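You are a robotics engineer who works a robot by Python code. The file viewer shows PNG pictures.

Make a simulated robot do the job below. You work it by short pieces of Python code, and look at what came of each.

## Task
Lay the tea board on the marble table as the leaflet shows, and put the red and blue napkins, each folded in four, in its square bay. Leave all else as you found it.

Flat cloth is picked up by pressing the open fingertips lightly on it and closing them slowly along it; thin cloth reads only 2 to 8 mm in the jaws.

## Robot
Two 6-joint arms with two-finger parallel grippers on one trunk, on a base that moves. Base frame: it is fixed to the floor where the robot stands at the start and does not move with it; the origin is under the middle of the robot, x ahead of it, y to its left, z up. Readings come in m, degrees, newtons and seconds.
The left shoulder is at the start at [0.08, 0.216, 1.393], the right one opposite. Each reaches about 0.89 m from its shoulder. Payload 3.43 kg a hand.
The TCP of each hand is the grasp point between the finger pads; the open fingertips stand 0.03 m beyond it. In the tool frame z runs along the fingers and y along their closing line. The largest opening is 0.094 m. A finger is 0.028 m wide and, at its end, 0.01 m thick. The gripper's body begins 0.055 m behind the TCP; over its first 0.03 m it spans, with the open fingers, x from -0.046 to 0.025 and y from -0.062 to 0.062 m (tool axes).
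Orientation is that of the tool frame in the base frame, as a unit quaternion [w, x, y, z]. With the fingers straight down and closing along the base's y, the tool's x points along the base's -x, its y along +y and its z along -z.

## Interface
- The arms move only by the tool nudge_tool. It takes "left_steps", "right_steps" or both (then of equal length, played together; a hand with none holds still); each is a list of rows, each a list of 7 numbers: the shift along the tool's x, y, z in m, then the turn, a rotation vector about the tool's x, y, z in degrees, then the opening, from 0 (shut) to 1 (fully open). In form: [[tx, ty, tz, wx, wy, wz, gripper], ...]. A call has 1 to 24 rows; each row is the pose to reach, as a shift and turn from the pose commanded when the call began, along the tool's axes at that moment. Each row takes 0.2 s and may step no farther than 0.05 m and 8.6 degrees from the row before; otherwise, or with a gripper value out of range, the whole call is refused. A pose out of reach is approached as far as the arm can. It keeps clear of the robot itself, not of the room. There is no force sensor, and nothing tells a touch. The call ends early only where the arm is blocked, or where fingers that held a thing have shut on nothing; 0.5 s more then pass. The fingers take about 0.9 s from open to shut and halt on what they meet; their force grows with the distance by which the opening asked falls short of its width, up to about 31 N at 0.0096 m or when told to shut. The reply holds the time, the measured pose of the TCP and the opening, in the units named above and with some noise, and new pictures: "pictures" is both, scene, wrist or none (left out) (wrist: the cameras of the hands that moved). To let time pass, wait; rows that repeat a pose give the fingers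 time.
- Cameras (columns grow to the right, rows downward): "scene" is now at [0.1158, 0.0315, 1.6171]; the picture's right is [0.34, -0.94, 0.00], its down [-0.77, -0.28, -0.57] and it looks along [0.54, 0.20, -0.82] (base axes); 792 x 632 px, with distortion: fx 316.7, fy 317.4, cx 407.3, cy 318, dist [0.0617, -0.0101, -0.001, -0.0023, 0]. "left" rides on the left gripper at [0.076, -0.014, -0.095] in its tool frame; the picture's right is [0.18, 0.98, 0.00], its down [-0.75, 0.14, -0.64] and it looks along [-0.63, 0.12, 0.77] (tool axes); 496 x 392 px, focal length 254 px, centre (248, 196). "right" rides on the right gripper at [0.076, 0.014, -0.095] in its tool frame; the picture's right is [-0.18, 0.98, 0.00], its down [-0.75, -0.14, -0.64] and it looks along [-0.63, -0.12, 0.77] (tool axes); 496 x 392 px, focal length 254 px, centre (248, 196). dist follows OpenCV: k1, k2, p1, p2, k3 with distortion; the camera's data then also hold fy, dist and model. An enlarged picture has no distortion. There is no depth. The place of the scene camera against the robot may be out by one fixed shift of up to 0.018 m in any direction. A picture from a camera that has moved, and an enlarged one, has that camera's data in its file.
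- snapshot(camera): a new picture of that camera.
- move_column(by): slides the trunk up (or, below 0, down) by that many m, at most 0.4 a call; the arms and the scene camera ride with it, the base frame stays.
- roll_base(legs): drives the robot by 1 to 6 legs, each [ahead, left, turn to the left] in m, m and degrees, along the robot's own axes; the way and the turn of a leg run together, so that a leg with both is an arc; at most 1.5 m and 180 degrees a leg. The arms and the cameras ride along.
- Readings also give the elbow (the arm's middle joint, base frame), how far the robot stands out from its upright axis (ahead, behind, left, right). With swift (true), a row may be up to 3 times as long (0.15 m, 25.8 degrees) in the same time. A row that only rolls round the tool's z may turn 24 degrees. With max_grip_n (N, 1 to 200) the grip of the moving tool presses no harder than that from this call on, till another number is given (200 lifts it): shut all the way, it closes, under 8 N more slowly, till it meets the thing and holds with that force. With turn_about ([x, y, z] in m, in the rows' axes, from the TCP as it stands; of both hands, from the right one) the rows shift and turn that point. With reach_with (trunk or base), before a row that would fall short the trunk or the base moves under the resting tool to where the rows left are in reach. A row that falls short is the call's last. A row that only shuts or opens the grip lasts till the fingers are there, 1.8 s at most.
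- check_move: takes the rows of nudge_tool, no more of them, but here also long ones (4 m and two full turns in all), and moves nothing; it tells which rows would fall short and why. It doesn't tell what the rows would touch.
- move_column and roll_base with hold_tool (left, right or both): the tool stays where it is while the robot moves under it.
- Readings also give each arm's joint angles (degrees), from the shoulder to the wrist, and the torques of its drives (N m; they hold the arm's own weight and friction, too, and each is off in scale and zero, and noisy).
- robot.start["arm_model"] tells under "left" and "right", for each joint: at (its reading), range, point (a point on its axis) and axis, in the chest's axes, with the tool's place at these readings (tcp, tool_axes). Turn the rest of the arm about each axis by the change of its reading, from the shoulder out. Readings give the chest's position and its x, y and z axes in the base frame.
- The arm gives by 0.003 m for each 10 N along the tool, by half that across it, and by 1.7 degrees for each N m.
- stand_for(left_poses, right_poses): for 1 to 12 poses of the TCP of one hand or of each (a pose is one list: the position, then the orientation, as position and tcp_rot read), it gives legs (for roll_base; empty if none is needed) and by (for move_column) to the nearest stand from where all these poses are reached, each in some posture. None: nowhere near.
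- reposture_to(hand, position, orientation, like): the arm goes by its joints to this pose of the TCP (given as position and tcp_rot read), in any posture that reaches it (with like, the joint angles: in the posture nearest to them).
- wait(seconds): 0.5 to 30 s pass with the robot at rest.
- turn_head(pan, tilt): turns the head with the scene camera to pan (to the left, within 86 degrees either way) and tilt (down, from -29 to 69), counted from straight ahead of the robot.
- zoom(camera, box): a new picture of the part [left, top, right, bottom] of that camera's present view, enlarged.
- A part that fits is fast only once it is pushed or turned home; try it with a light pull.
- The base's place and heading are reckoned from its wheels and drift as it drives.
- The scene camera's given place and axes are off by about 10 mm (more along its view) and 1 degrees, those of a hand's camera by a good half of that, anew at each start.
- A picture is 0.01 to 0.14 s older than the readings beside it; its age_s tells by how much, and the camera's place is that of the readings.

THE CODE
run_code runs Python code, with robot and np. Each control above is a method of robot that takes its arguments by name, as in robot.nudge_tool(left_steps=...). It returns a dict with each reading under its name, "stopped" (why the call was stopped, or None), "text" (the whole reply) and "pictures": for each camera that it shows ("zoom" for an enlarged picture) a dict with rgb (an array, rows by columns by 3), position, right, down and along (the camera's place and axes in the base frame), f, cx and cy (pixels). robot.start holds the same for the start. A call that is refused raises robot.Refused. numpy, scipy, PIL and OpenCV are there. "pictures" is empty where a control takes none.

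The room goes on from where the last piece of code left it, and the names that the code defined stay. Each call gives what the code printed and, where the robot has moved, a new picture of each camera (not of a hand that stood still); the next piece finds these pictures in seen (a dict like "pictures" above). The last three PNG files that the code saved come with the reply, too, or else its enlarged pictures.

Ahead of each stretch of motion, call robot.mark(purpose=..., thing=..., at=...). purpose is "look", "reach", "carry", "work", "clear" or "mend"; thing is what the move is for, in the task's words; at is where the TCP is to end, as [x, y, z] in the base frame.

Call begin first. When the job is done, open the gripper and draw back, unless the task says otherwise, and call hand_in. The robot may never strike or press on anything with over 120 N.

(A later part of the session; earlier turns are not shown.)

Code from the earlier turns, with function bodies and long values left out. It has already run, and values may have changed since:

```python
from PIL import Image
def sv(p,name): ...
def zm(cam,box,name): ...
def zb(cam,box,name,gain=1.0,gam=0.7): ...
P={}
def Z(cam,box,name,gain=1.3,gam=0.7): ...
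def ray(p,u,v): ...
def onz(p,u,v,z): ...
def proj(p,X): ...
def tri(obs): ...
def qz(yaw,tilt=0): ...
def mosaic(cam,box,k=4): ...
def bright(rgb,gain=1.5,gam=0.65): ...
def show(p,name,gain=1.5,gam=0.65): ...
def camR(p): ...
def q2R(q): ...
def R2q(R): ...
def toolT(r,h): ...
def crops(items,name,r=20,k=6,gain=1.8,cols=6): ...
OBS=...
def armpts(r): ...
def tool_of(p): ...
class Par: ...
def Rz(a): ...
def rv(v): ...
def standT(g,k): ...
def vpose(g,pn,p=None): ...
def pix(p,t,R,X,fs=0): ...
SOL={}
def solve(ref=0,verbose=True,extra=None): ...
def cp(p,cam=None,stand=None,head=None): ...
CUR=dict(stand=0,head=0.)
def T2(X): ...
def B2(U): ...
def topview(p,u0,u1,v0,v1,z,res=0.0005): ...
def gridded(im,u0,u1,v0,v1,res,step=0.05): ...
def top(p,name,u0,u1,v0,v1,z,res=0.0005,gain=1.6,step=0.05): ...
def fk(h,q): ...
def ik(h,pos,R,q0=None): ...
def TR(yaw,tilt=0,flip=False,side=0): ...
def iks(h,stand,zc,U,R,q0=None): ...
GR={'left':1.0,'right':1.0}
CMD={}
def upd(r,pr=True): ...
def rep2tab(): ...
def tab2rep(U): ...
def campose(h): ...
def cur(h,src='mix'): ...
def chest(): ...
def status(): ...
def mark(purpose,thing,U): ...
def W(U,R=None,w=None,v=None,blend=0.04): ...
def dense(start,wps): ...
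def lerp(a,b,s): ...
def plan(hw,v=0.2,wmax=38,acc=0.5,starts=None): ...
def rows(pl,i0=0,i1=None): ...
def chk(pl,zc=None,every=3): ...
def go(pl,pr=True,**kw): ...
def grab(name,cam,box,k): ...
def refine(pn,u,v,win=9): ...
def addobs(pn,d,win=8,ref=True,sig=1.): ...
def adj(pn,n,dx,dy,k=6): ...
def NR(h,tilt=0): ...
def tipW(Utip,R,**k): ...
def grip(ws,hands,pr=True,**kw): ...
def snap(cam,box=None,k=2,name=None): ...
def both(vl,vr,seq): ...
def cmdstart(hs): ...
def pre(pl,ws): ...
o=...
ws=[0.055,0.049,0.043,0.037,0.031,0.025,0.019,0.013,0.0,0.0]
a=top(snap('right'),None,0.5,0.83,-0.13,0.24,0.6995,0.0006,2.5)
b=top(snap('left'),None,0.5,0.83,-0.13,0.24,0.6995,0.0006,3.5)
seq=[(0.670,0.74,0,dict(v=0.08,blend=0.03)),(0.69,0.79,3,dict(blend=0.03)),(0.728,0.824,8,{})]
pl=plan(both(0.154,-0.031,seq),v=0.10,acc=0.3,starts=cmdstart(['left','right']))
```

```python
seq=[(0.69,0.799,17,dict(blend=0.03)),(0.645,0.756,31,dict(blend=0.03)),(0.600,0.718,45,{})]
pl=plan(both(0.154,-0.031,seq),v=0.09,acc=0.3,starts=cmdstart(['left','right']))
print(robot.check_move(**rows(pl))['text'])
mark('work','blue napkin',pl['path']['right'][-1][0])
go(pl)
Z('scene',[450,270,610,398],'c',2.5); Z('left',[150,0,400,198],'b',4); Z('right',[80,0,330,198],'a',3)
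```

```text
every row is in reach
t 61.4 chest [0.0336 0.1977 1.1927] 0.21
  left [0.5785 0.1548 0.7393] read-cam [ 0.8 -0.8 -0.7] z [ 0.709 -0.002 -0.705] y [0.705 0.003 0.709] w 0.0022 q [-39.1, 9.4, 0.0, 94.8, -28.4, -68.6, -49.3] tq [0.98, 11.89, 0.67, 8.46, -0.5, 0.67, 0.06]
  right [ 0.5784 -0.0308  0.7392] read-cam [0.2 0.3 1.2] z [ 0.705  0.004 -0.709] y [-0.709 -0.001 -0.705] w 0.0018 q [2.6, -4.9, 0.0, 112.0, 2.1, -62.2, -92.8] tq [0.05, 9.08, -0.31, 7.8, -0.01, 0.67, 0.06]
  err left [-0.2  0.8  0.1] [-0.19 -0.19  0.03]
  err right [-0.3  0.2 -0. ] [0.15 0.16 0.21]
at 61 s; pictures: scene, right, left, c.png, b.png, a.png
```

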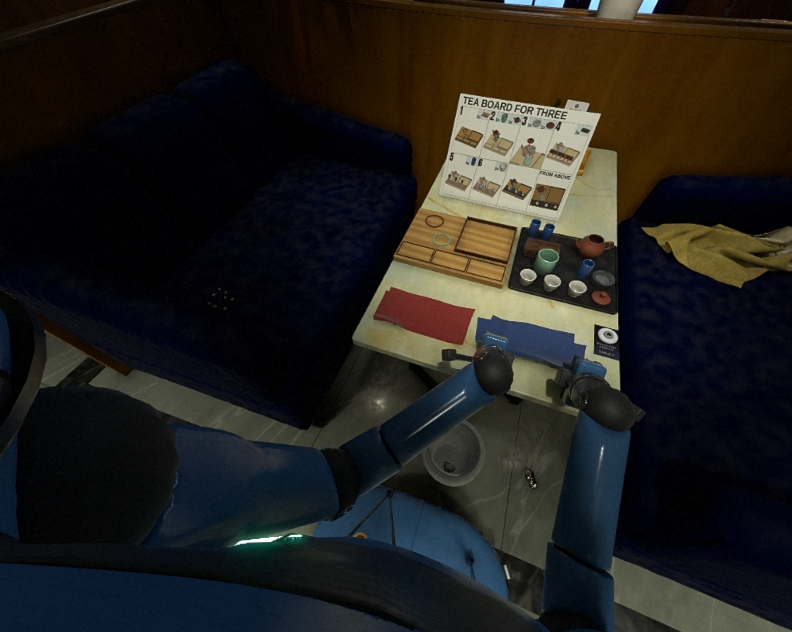

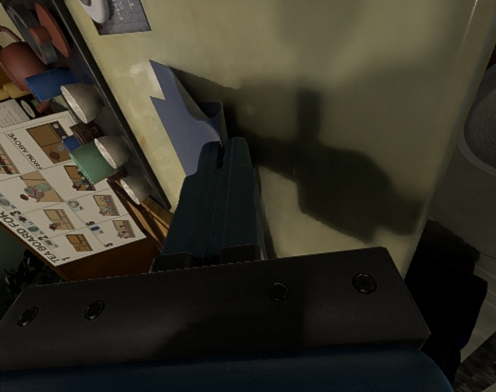

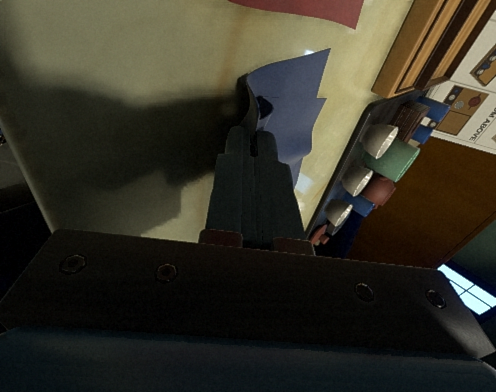

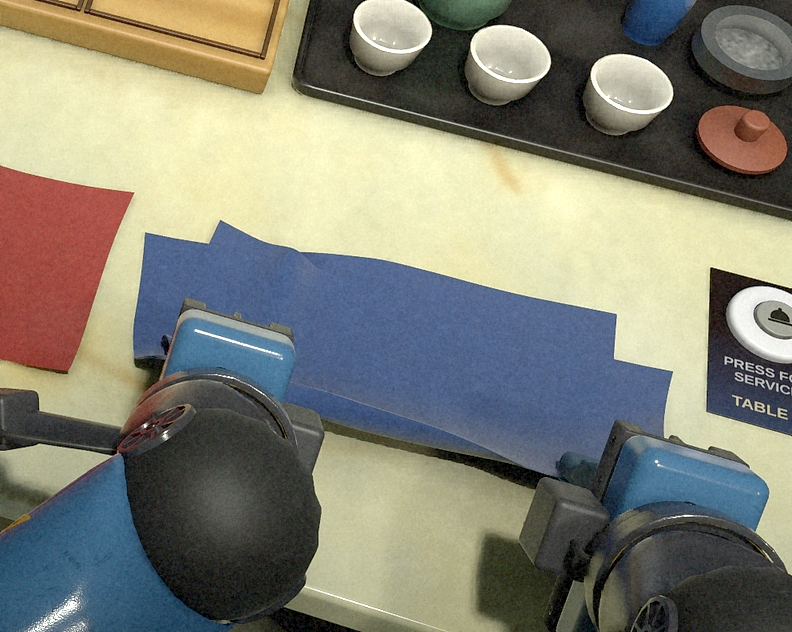

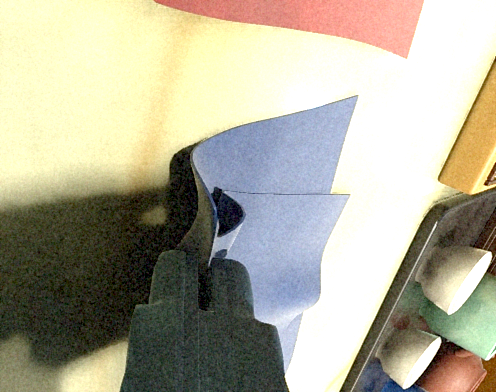

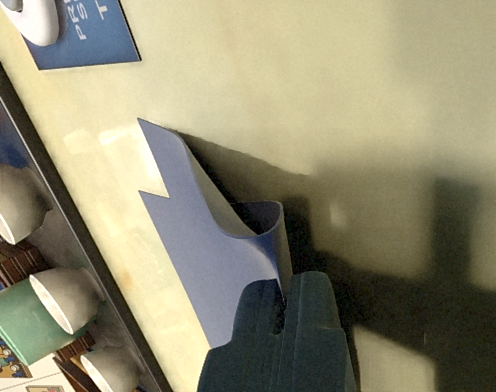

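```python
mark('clear','blue napkin',[0.53,-0.031,0.80])
GR['left']=GR['right']=0.018/0.094
hw={}
for h,v0 in (('left',0.154),('right',-0.031)):
    hw[h]=[tipW([0.562,v0,0.734],NR(h,42),v=0.08,blend=0.02),tipW([0.55,v0,0.785],NR(h,33),w=0.04)]
pl=pre(plan(hw,v=0.15,starts=cmdstart(['left','right'])),[0.018])
print(robot.check_move(**rows(pl))['text'])
go(pl)
s=snap('scene',[350,260,630,400],5)
top(s,'t1',0.52,0.82,-0.14,0.5,0.701,0.0004,2.2)
Z('left',[130,0,430,237],'b',4); Z('right',[30,0,330,237],'a',3)
```

```text
every row is in reach
t 64.1 chest [0.0333 0.1978 1.1927] 0.21
  left [0.533  0.1551 0.8104] read-cam [ 0.8 -0.8 -0.7] z [ 0.543 -0.007 -0.84 ] y [0.84  0.001 0.543] w 0.041 q [-40.0, 12.3, 0.0, 109.4, -20.0, -94.7, -57.0] tq [0.87, 12.07, 0.65, 8.45, -0.33, 0.8, 0.06]
  right [ 0.5329 -0.0314  0.8103] read-cam [0.2 0.3 1.1] z [ 0.544  0.008 -0.839] y [-0.839  0.001 -0.544] w 0.041 q [3.0, -1.5, 0.0, 126.9, 1.9, -92.5, -92.2] tq [0.04, 9.28, -0.3, 6.42, 0.04, 0.63, 0.04]
  err left [-0.7  1.1  0.3] [-0.4   0.12 -0.16]
  err right [-0.8 -0.4  0.1] [0.41 0.03 0.21]
at 64 s; pictures: scene, right, left, t1.png, b.png, a.png
```

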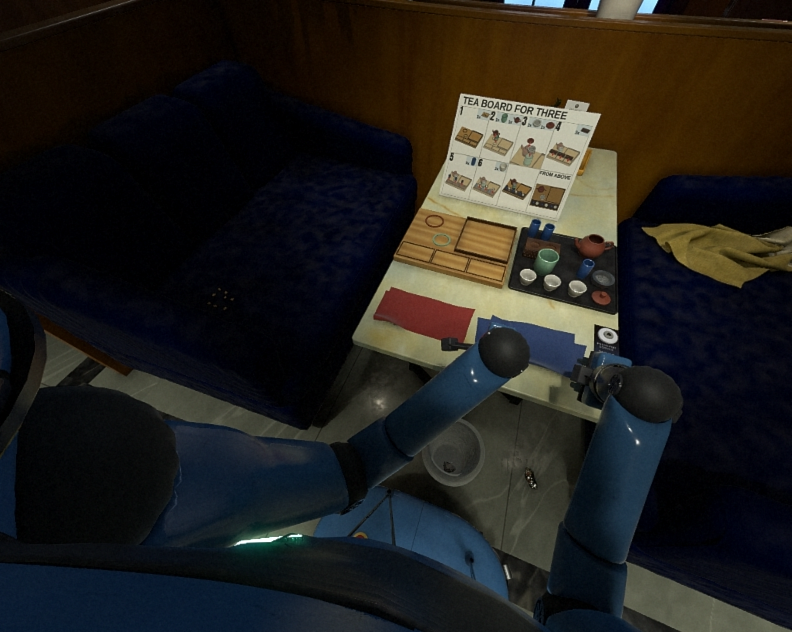

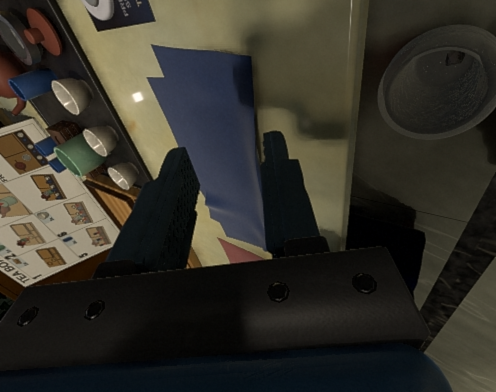

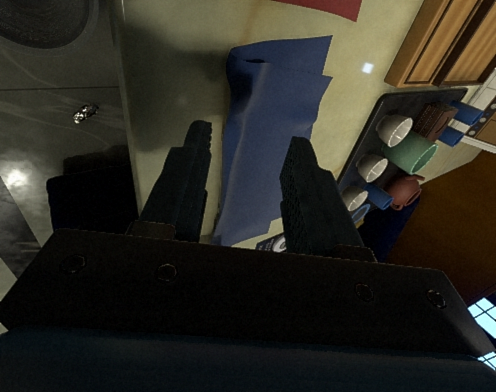

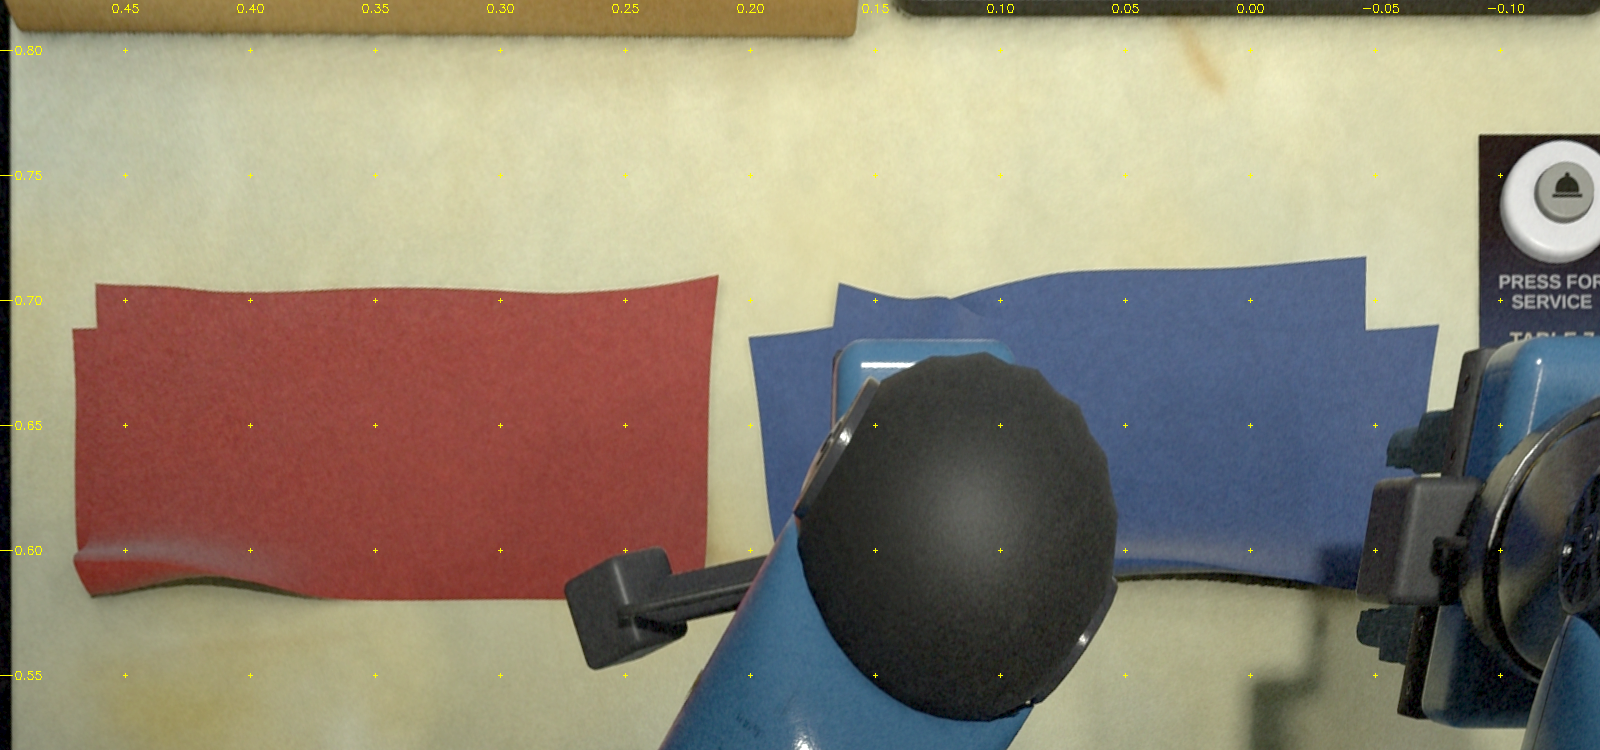

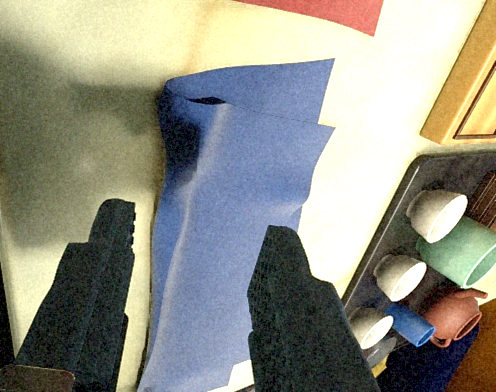

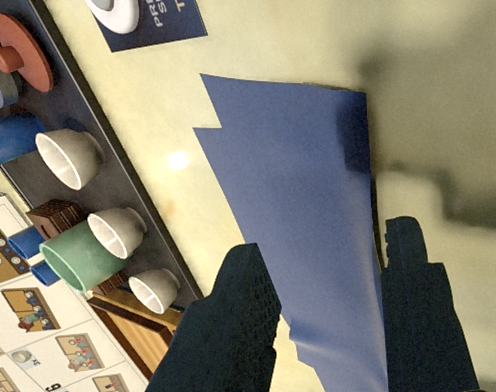

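```python
l=snap('left',[190,20,370,260],5); r_=snap('right',[130,30,290,260],5)
a=top(l,None,0.55,0.75,-0.1,0.23,0.702,0.00025,4,0.025); b=top(r_,None,0.55,0.75,-0.1,0.23,0.702,0.00025,3,0.025)
Image.fromarray(np.vstack([a,b])).save('t1.png')
```

```text
at 64 s; pictures: t1.png
```

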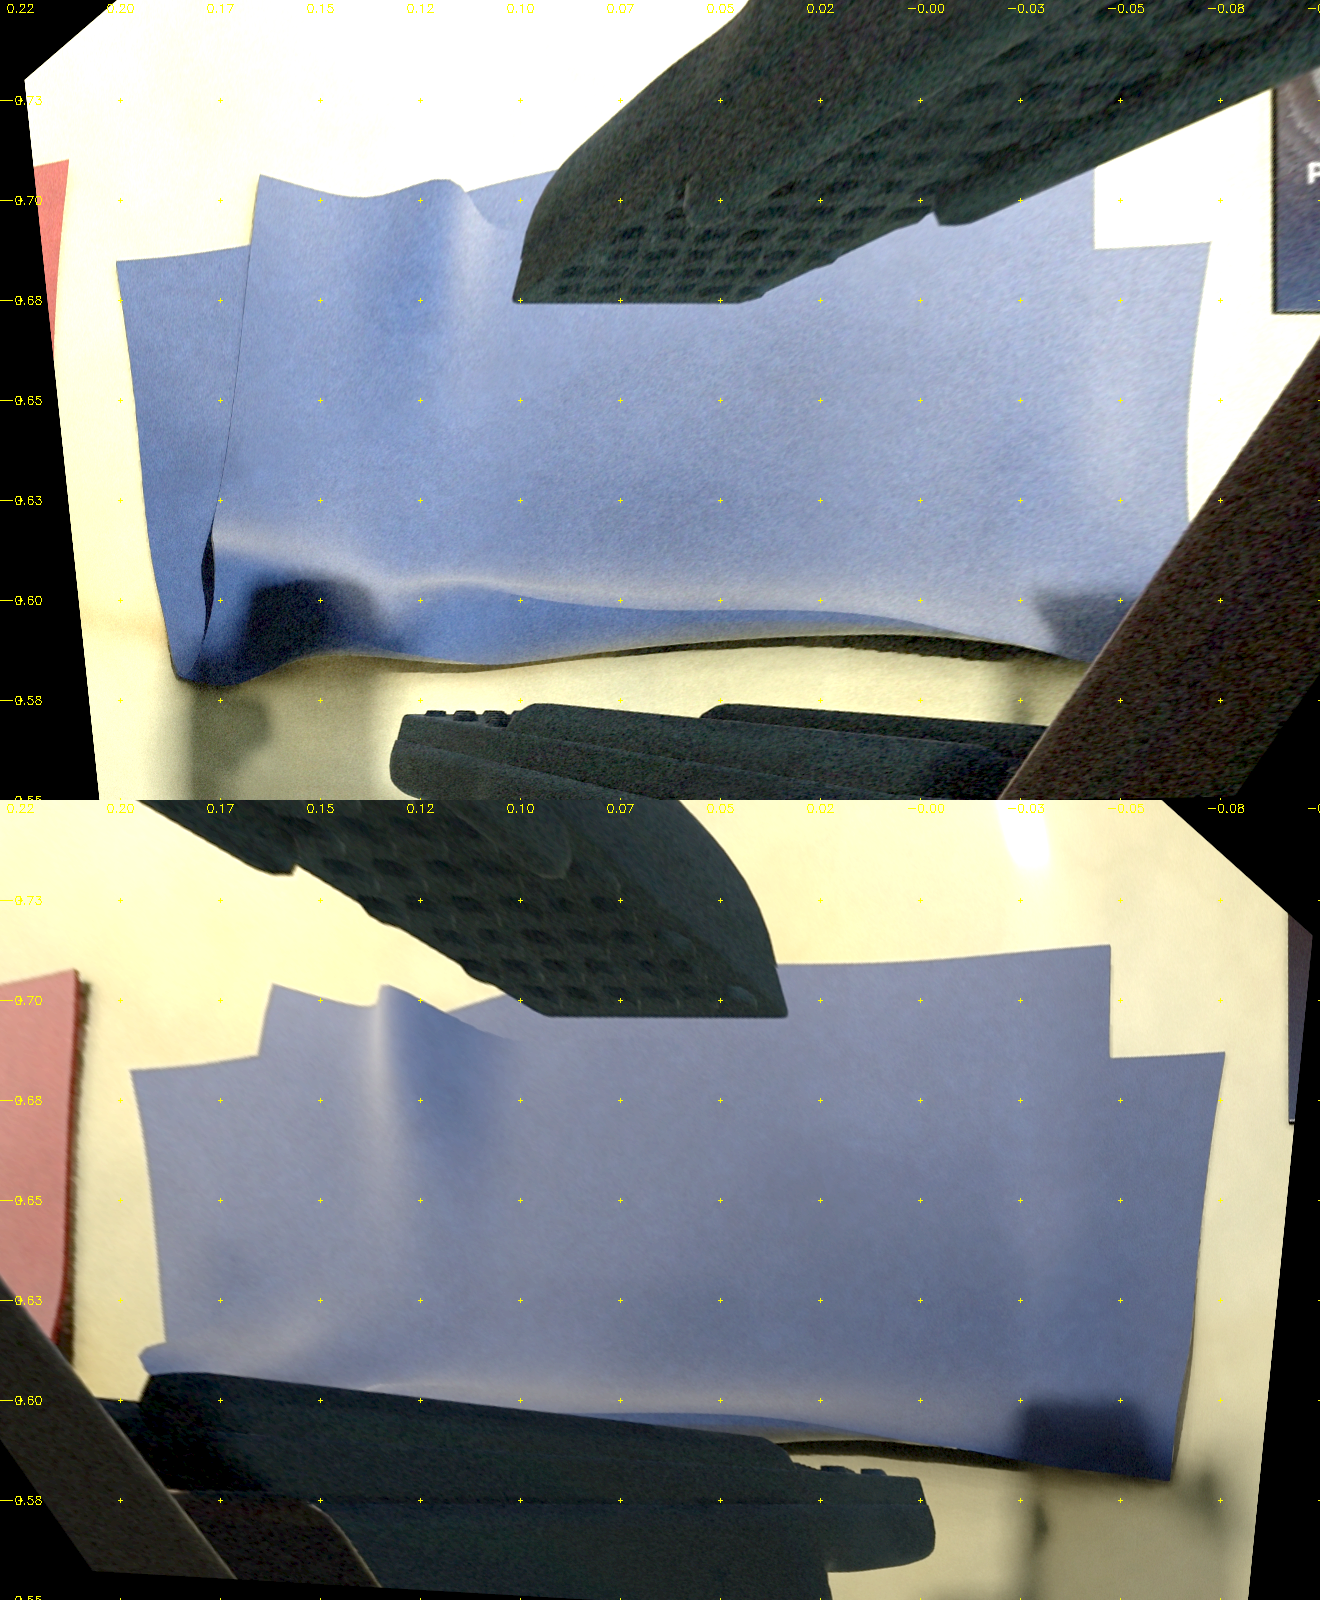

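```python
mark('mend','blue napkin',[0.568,0.155,0.81])
upd(robot.roll_base(legs=[[0.035,0,0]])); CUR['stand']=2
SOL['stand2']=SOL['stand1'].copy()
grab('S5m','scene',[400,170,640,400],5)
o=addobs('S5m',dict(cardFL=None,cardNL=None),win=9)+addobs('S5m',dict(knob=None,spout=None,bayFL=None,bayFR=None,sFR=None,slot3NR=None,slot3FR=None,slot1NL=None,slot1FL=None),ref=False)
crops(o,'c1')
top(cp('S5m'),'t1',0.55,0.80,-0.14,0.26,0.701,0.0003,2.2)
```

```text
t 65.6 chest [0.0683 0.1979 1.1927] 0.21
  left [0.5684 0.1552 0.8106] read-cam [ 0.9 -0.8 -0.7] z [ 0.546 -0.005 -0.838] y [ 0.838 -0.     0.546] w 0.041 q [-40.1, 12.3, 0.0, 109.3, -20.3, -94.6, -57.0] tq [0.73, 12.27, 1.05, 8.43, -0.33, 0.69, 0.05]
  right [ 0.5681 -0.0313  0.8105] read-cam [0.2 0.4 1.2] z [ 0.545  0.008 -0.839] y [-0.839  0.001 -0.545] w 0.041 q [3.0, -1.5, 0.0, 126.9, 1.9, -92.5, -92.2] tq [-0.18, 8.83, -0.35, 6.71, 0.04, 0.53, 0.07]
at 66 s; pictures: scene, right, left, c1.png, t1.png
```

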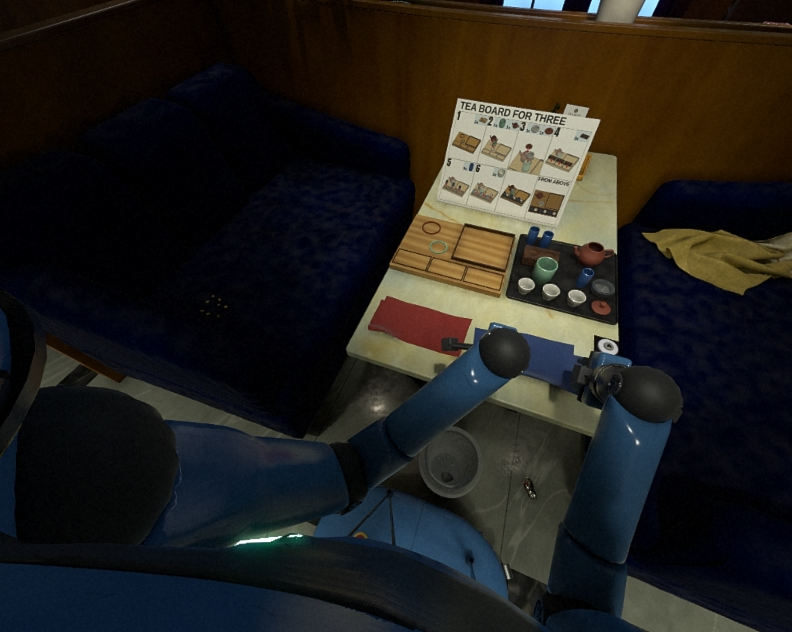

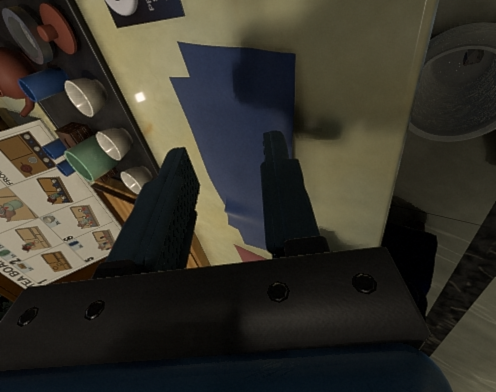

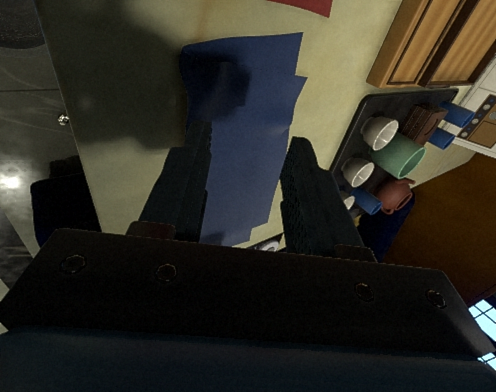

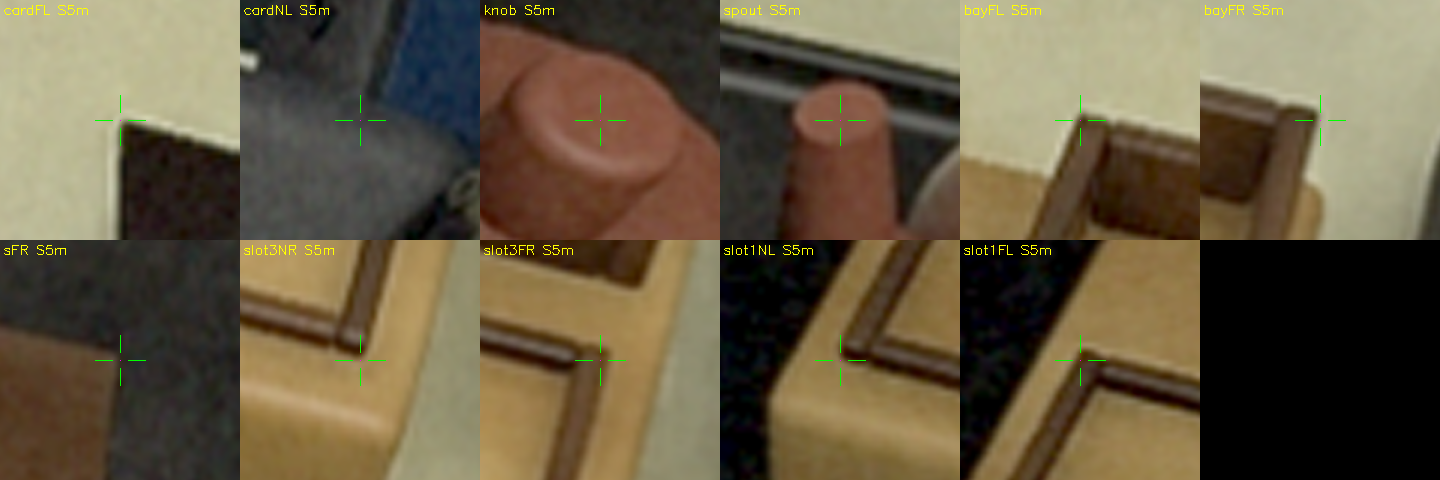

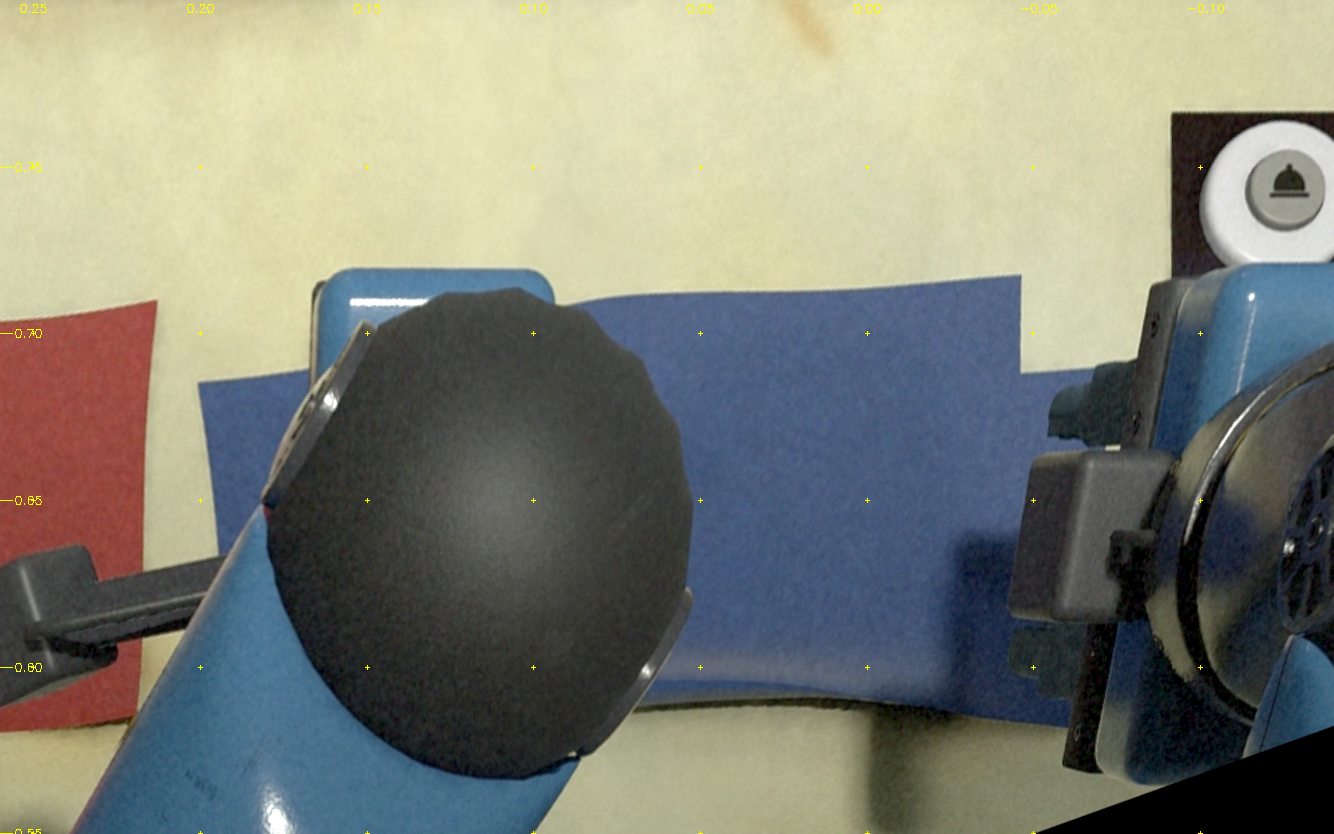

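```python
OBS[:]=[o for o in OBS if not(o[0]=='S5m' and o[3]=='cardNL')]
for a in [('S5m','knob',0,-6),('S5m','spout',0,-6),('S5m','bayFL',0,-6),('S5m','bayFR',0,-10),('S5m','sFR',-3,-6),('S5m','slot3NR',2,-6),('S5m','slot3FR',10,-10),('S5m','slot1NL',2,-6),('S5m','slot1FL',0,-8)]: adj(*a)
solve(verbose=False); print(SOL['stand1'],SOL['stand2'],SOL['zt'])
hw={'left':[tipW([0.70,0.1545,0.745],NR('left',8),w=0.032,blend=0.03),tipW([0.720,0.1545,0.715],NR('left',5),blend=0.008),tipW([0.720,0.1545,0.7022],NR('left',5),v=0.03)],
    'right':[tipW([0.645,-0.065,0.755],NR('right',8),w=0.034),tipW([0.664,-0.071,0.73],NR('right',0)),tipW([0.664,-0.071,0.718],NR('right',0))]}
pl=plan(hw,v=0.15); chk(pl)
mark('mend','blue napkin',[0.717,0.1545,0.732])
go(pl)
Z('left',[150,20,400,218],'b',4)
```

```text
[-0.0013 -0.0013  0.0003] [-0.002  -0.001  -0.0004] [0.6988]
left 9 rows
   2 [0.629 0.155 0.794] [-33, 24, 0, 92, -11, -98, -61] 0.0 elbow [0.3   0.317 0.877]
   5 [0.706 0.155 0.76 ] [-26, 43, 0, 55, -3, -92, -64] 0.0 elbow [0.395 0.294 0.955]
   8 [0.717 0.154 0.732] [-25, 48, 0, 41, -2, -85, -65] 0.0 elbow [0.413 0.289 0.978]
right 9 rows
   2 [ 0.602 -0.047  0.798] [5, 10, 0, 114, 2, -103, -94] 0.0 elbow [ 0.246 -0.025  0.842]
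   5 [ 0.652 -0.068  0.773] [6, 25, 0, 89, 0, -110, -96] 0.0 elbow [ 0.334 -0.036  0.88 ]
   8 [ 0.664 -0.071  0.748] [6, 28, 0, 79, 0, -108, -96] 0.0 elbow [ 0.352 -0.038  0.892]
every row is in reach
t 68.1 chest [0.0677 0.1987 1.1927] 0.18
  left [0.7181 0.1539 0.7348] read-cam [ 0.7 -0.8 -0.8] z [ 0.086  0.002 -0.996] y [ 0.996 -0.     0.086] w 0.0331 q [-25.5, 48.5, 0.0, 40.5, -2.2, -84.7, -64.8] tq [0.77, 19.39, 1.09, 7.54, -0.03, 0.54, 0.05]
  right [ 0.6636 -0.0715  0.7479] read-cam [0.2 0.3 1.1] z [ 0.002 -0.004 -1.   ] y [-1.    -0.003 -0.002] w 0.0331 q [6.1, 28.3, 0.0, 79.7, -0.3, -107.9, -96.2] tq [-0.17, 17.97, -0.32, 7.05, 0.0, -0.13, 0.07]
  err left [ 0.7 -0.6  2.7] [ 0.12  0.06 -0.02]
  err right [-0.4 -0.5 -0.1] [-0.22 -0.09  0.19]
at 68 s; pictures: scene, right, left, b.png
```

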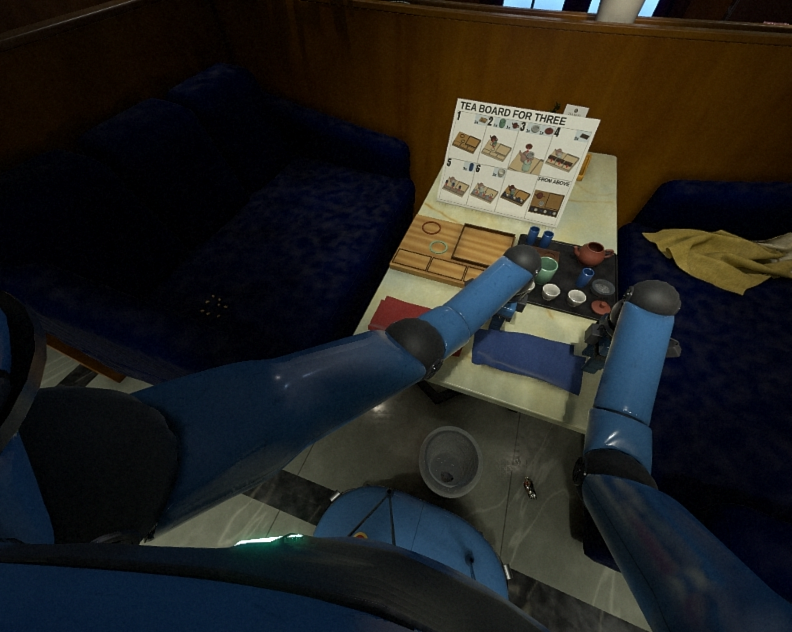

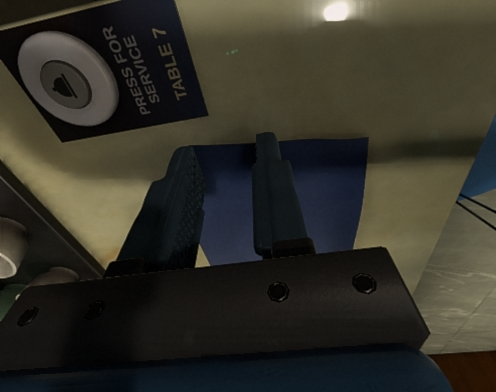

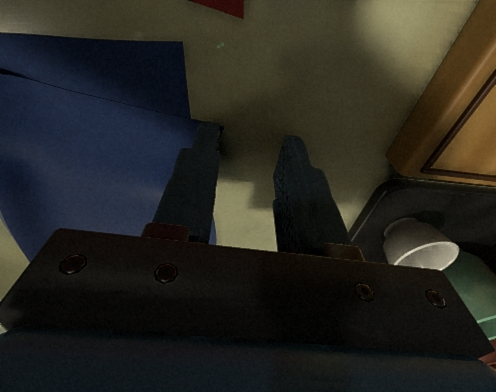

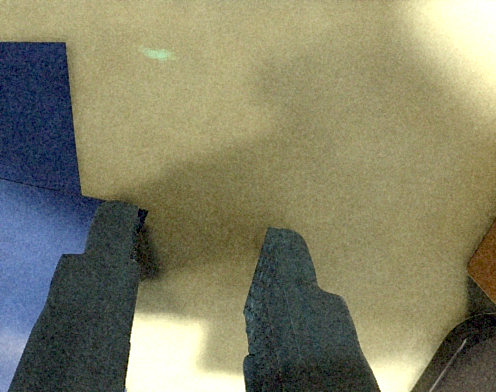

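```python
hw={'left':[tipW([0.746,0.1635,0.7025],NR('left',6),v=0.04,blend=0.002),tipW([0.746,0.1635,0.716],NR('left',6),v=0.06,blend=0.006),tipW([0.716,0.162,0.718],NR('left',0))]}
pl=plan(hw,v=0.08,starts=cmdstart(['left'])); chk(pl)
mark('mend','blue napkin',[0.716,0.162,0.748])
go(pl)
l=snap('left',[0,0,330,260],3); s=snap('scene',[440,290,600,400],6)
a=top(l,None,0.55,0.77,-0.1,0.23,0.702,0.0003,4,0.025); b=top(s,None,0.55,0.77,-0.1,0.23,0.702,0.0003,3,0.025)
Image.fromarray(np.vstack([a,b])).save('t1.png')
```

```text
left 7 rows
   2 [0.738 0.162 0.732] [-24, 53, 0, 32, -2, -79, -66] 0.0 elbow [0.431 0.288 1.003]
   5 [0.722 0.162 0.747] [-24, 52, 0, 37, -1, -87, -66] 0.0 elbow [0.428 0.29  0.997]
   6 [0.716 0.162 0.748] [-24, 51, 0, 38, 0, -89, -66] 0.0 elbow [0.426 0.29  0.995]
every row is in reach
t 70.4 chest [0.0685 0.1984 1.1927] 0.17
  left [0.7161 0.1612 0.7474] read-cam [ 0.9 -0.7 -0.7] z [ 0.001  0.001 -1.   ] y [1.    0.001 0.001] w 0.0331 q [-24.2, 51.6, 0.0, 37.1, -0.1, -88.6, -66.1] tq [1.11, 22.13, 0.82, 8.24, 0.0, 0.14, 0.07]
  right [ 0.6643 -0.0716  0.7472] read-cam [0.1 0.2 1. ] z [ 0.001 -0.003 -1.   ] y [-1.    -0.003 -0.001] w 0.0331 q [6.1, 28.3, 0.0, 79.6, -0.3, -107.8, -96.2] tq [-0.14, 18.26, -0.28, 6.71, -0.01, -0.09, 0.07]
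  err left [ 0.1 -0.8 -0.6] [ 0.06 -0.03  0.05]
at 70 s; pictures: scene, left, t1.png
```

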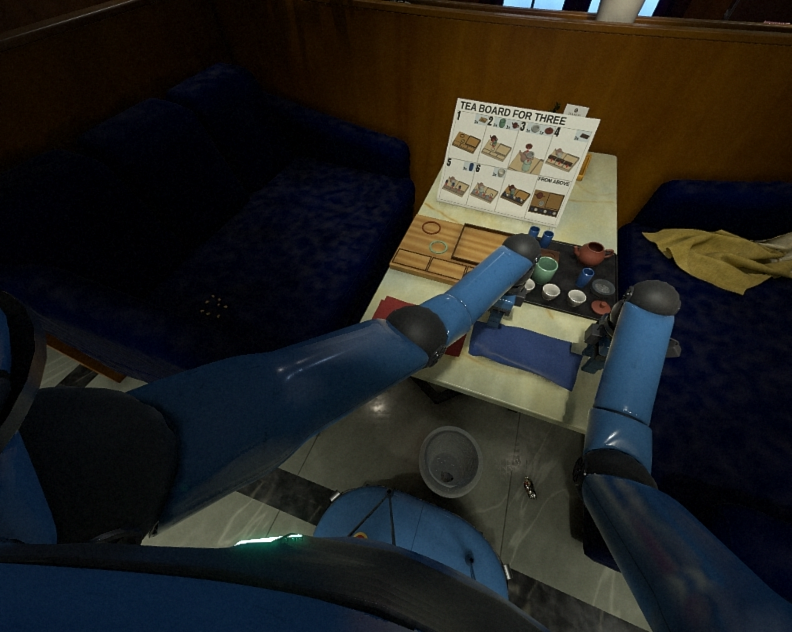

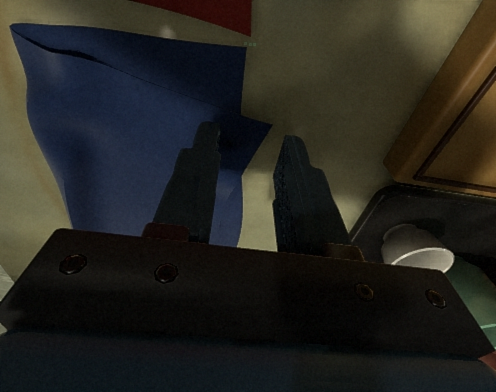

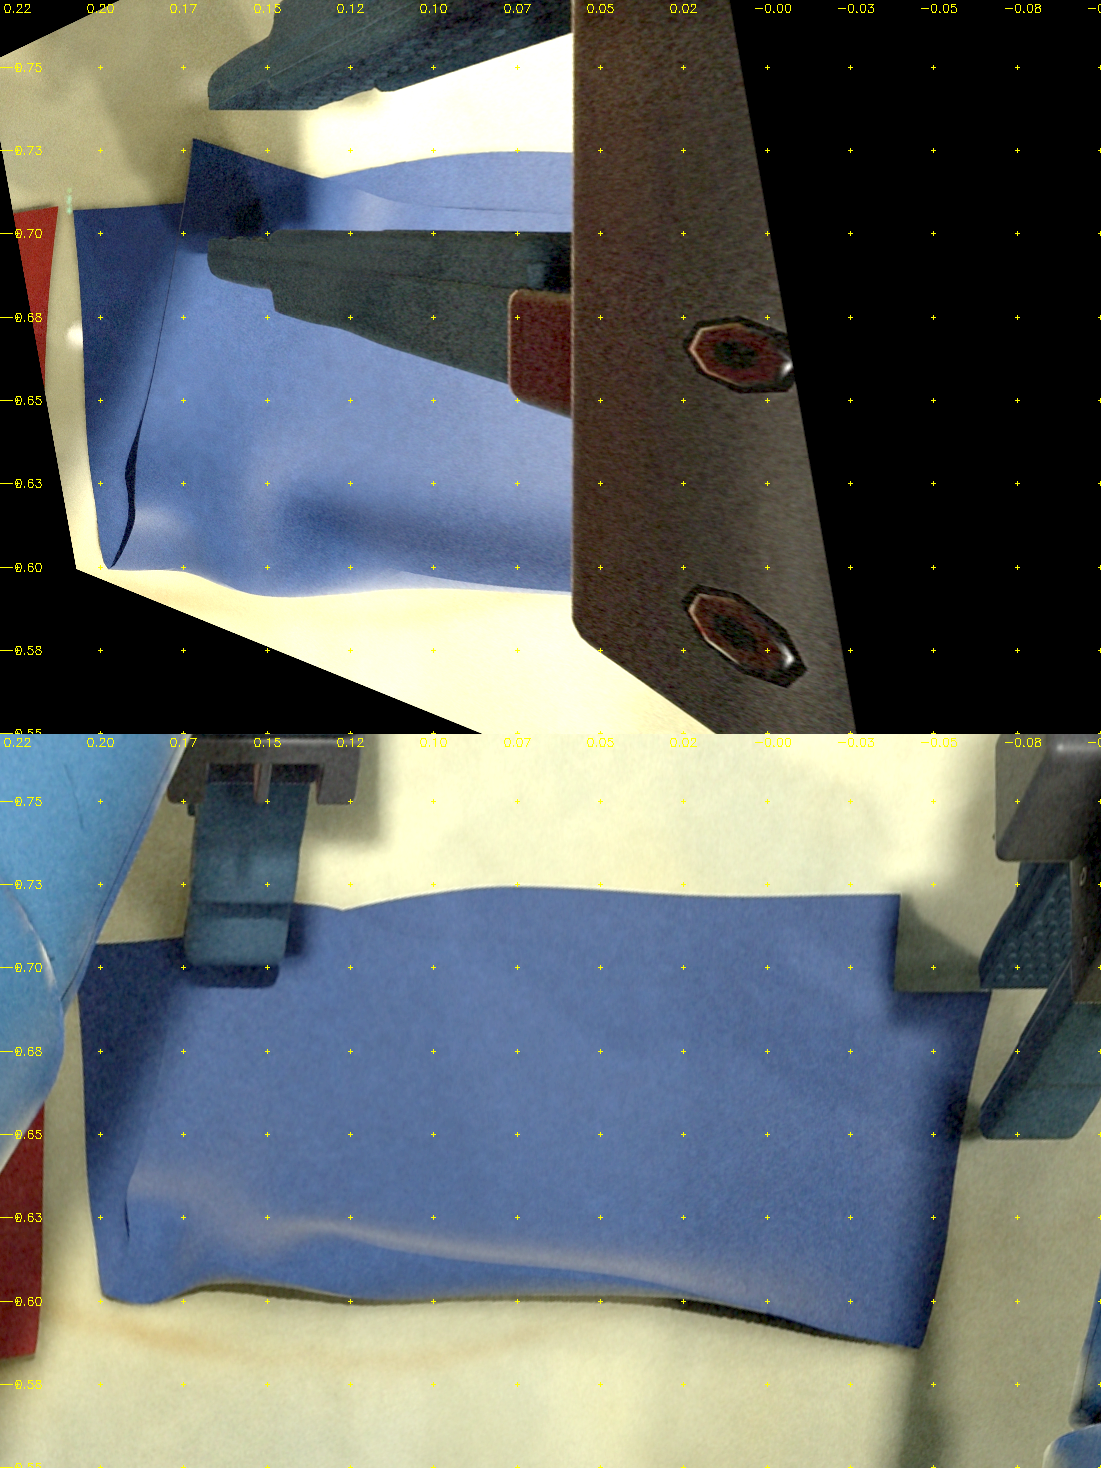

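```python
def closing(pl,h,w0,shift,n=6,dz=0.0):
    t,R,_=pl['path'][h][-1]
    ws=list(np.linspace(w0,0,n+1)[1:]); ws=[w if w>0.0105 else 0.0 for w in ws]
    pl['path'][h]+=[(t+np.array(shift)*(i+1)/n-[0,0,dz*(i+1)/n],R,w) for i,w in enumerate(ws)]
    return pl
hw={'right':[tipW([0.69,-0.045,0.73],TR(45),w=0.033,blend=0.03),tipW([0.7185,-0.0165,0.716],TR(0),blend=0.006),tipW([0.7185,-0.0165,0.6983],TR(0),v=0.03)]}
pl=plan(hw,v=0.12,wmax=42); chk(pl)
mark('mend','blue napkin',[0.7185,-0.0165,0.7283])
go(pl)
Z('right',[100,20,400,257],'a',3)
```

```text
right 14 rows
   2 [ 0.676 -0.06   0.753] [5, 30, 0, 77, 0, -107, -75] 0.0 elbow [ 0.363 -0.034  0.898]
   5 [ 0.69  -0.045  0.757] [3, 33, 0, 74, 0, -106, -48] 0.0 elbow [ 0.376 -0.029  0.908]
   8 [ 0.706 -0.029  0.752] [1, 35, 0, 68, 0, -104, -21] 0.0 elbow [ 0.389 -0.022  0.919]
   11 [ 0.718 -0.016  0.739] [0, 38, 0, 62, 0, -99, 0] 0.0 elbow [ 0.399 -0.017  0.928]
   13 [ 0.718 -0.016  0.728] [0, 37, 0, 60, 0, -98, 0] 0.0 elbow [ 0.399 -0.017  0.928]
every row is in reach
t 73.4 chest [0.0684 0.1986 1.1928] 0.18
  left [0.7168 0.1609 0.7475] read-cam [ 0.8 -0.7 -0.9] z [ 0.001  0.001 -1.   ] y [1.    0.001 0.001] w 0.0331 q [-24.3, 51.8, 0.0, 36.6, -0.1, -88.4, -66.1] tq [0.58, 21.51, 0.78, 8.22, 0.01, 0.13, 0.06]
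  right [ 0.7195 -0.0167  0.7302] read-cam [ 0.1 -0.   1.1] z [ 0.001  0.002 -1.   ] y [0.005 1.    0.002] w 0.0331 q [0.2, 37.7, 0.0, 60.4, 0.1, -98.0, 0.2] tq [0.42, 17.96, -0.28, 5.85, -0.05, -0.11, 0.03]
  err right [ 1.  -0.2  1.9] [ 0.12 -0.08 -0.29]
at 73 s; pictures: scene, right, a.png
```

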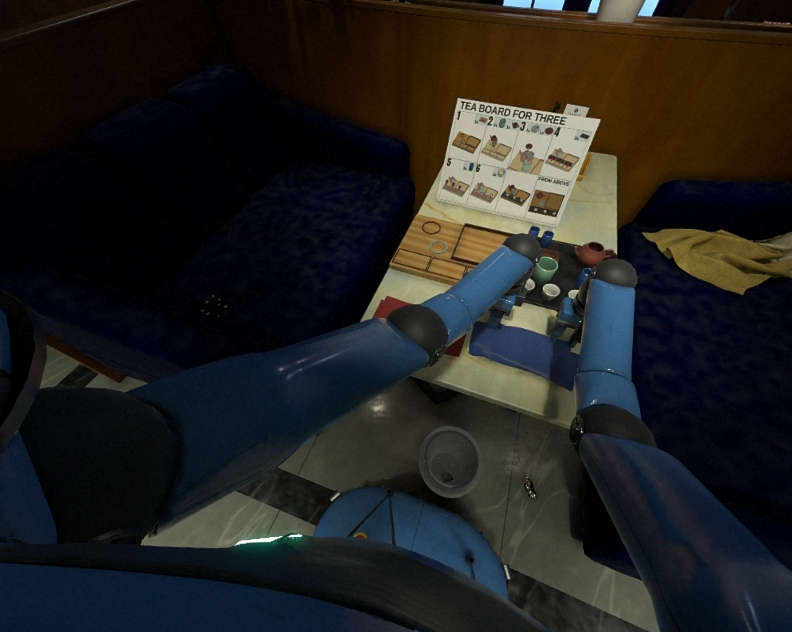

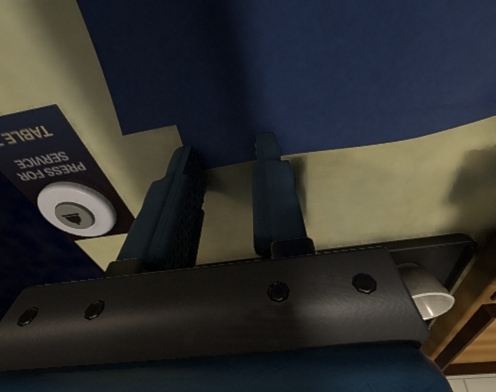

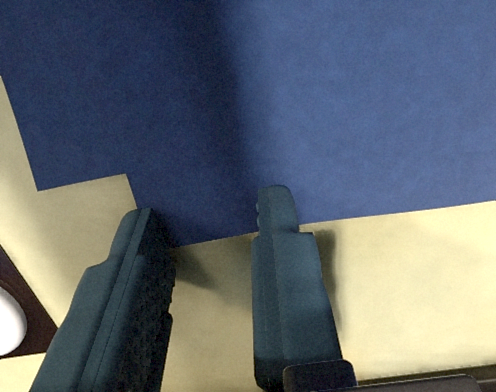

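```python
def still(hs):
    return dict(start={h:(CMD[h][0],CMD[h][1],GR[h]*0.094) for h in hs},path={h:[(CMD[h][0],CMD[h][1],GR[h]*0.094)] for h in hs})
pl=closing(still(['right']),'right',0.033,[0,-0.010,0],n=5); pl['path']['right']=pl['path']['right'][1:]
print(rows(pl))
mark('mend','blue napkin',pl['path']['right'][-1][0])
go(pl)
l=snap('left',[0,0,330,260],3); s=snap('scene',[440,290,600,400],6)
a=top(l,None,0.55,0.77,-0.1,0.23,0.702,0.0003,4,0.025); b=top(s,None,0.55,0.77,-0.1,0.23,0.702,0.0003,3,0.025)
Image.fromarray(np.vstack([a,b])).save('t1.png')
Z('right',[100,20,400,257],'a',3)
```

```text
{'right_steps': [[0.0, -0.0020000000000000018, 0.0, 0.0, 0.0, 0.0, 0.28085106382978725], [0.0, -0.004, 0.0, 0.0, 0.0, 0.0, 0.21063829787234045], [0.0, -0.005999999999999998, 0.0, 0.0, 0.0, 0.0, 0.14042553191489365], [0.0, -0.008, 0.0, 0.0, 0.0, 0.0, 0.0], [0.0, -0.010000000000000002, 0.0, 0.0, 0.0, 0.0, 0.0]]}
t 75.1 chest [0.068  0.1986 1.1927] 0.17
  left [0.7165 0.1608 0.7477] read-cam [ 0.8 -0.7 -1. ] z [ 0.001  0.001 -1.   ] y [1.    0.001 0.001] w 0.0331 q [-24.3, 51.8, 0.0, 36.6, -0.1, -88.4, -66.1] tq [0.98, 21.86, 0.42, 8.33, 0.04, 0.07, 0.07]
  right [ 0.719  -0.0266  0.7302] read-cam [0.1 0.  1.1] z [-0.002  0.003 -1.   ] y [0.005 1.    0.003] w 0.0018 q [1.2, 37.8, 0.0, 60.1, 0.2, -98.1, -0.7] tq [-0.18, 18.99, -0.29, 5.88, 0.03, -0.07, 0.08]
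  err right [ 0.5 -0.1  1.9] [ 0.19  0.14 -0.3 ]
at 75 s; pictures: scene, right, t1.png, a.png
```

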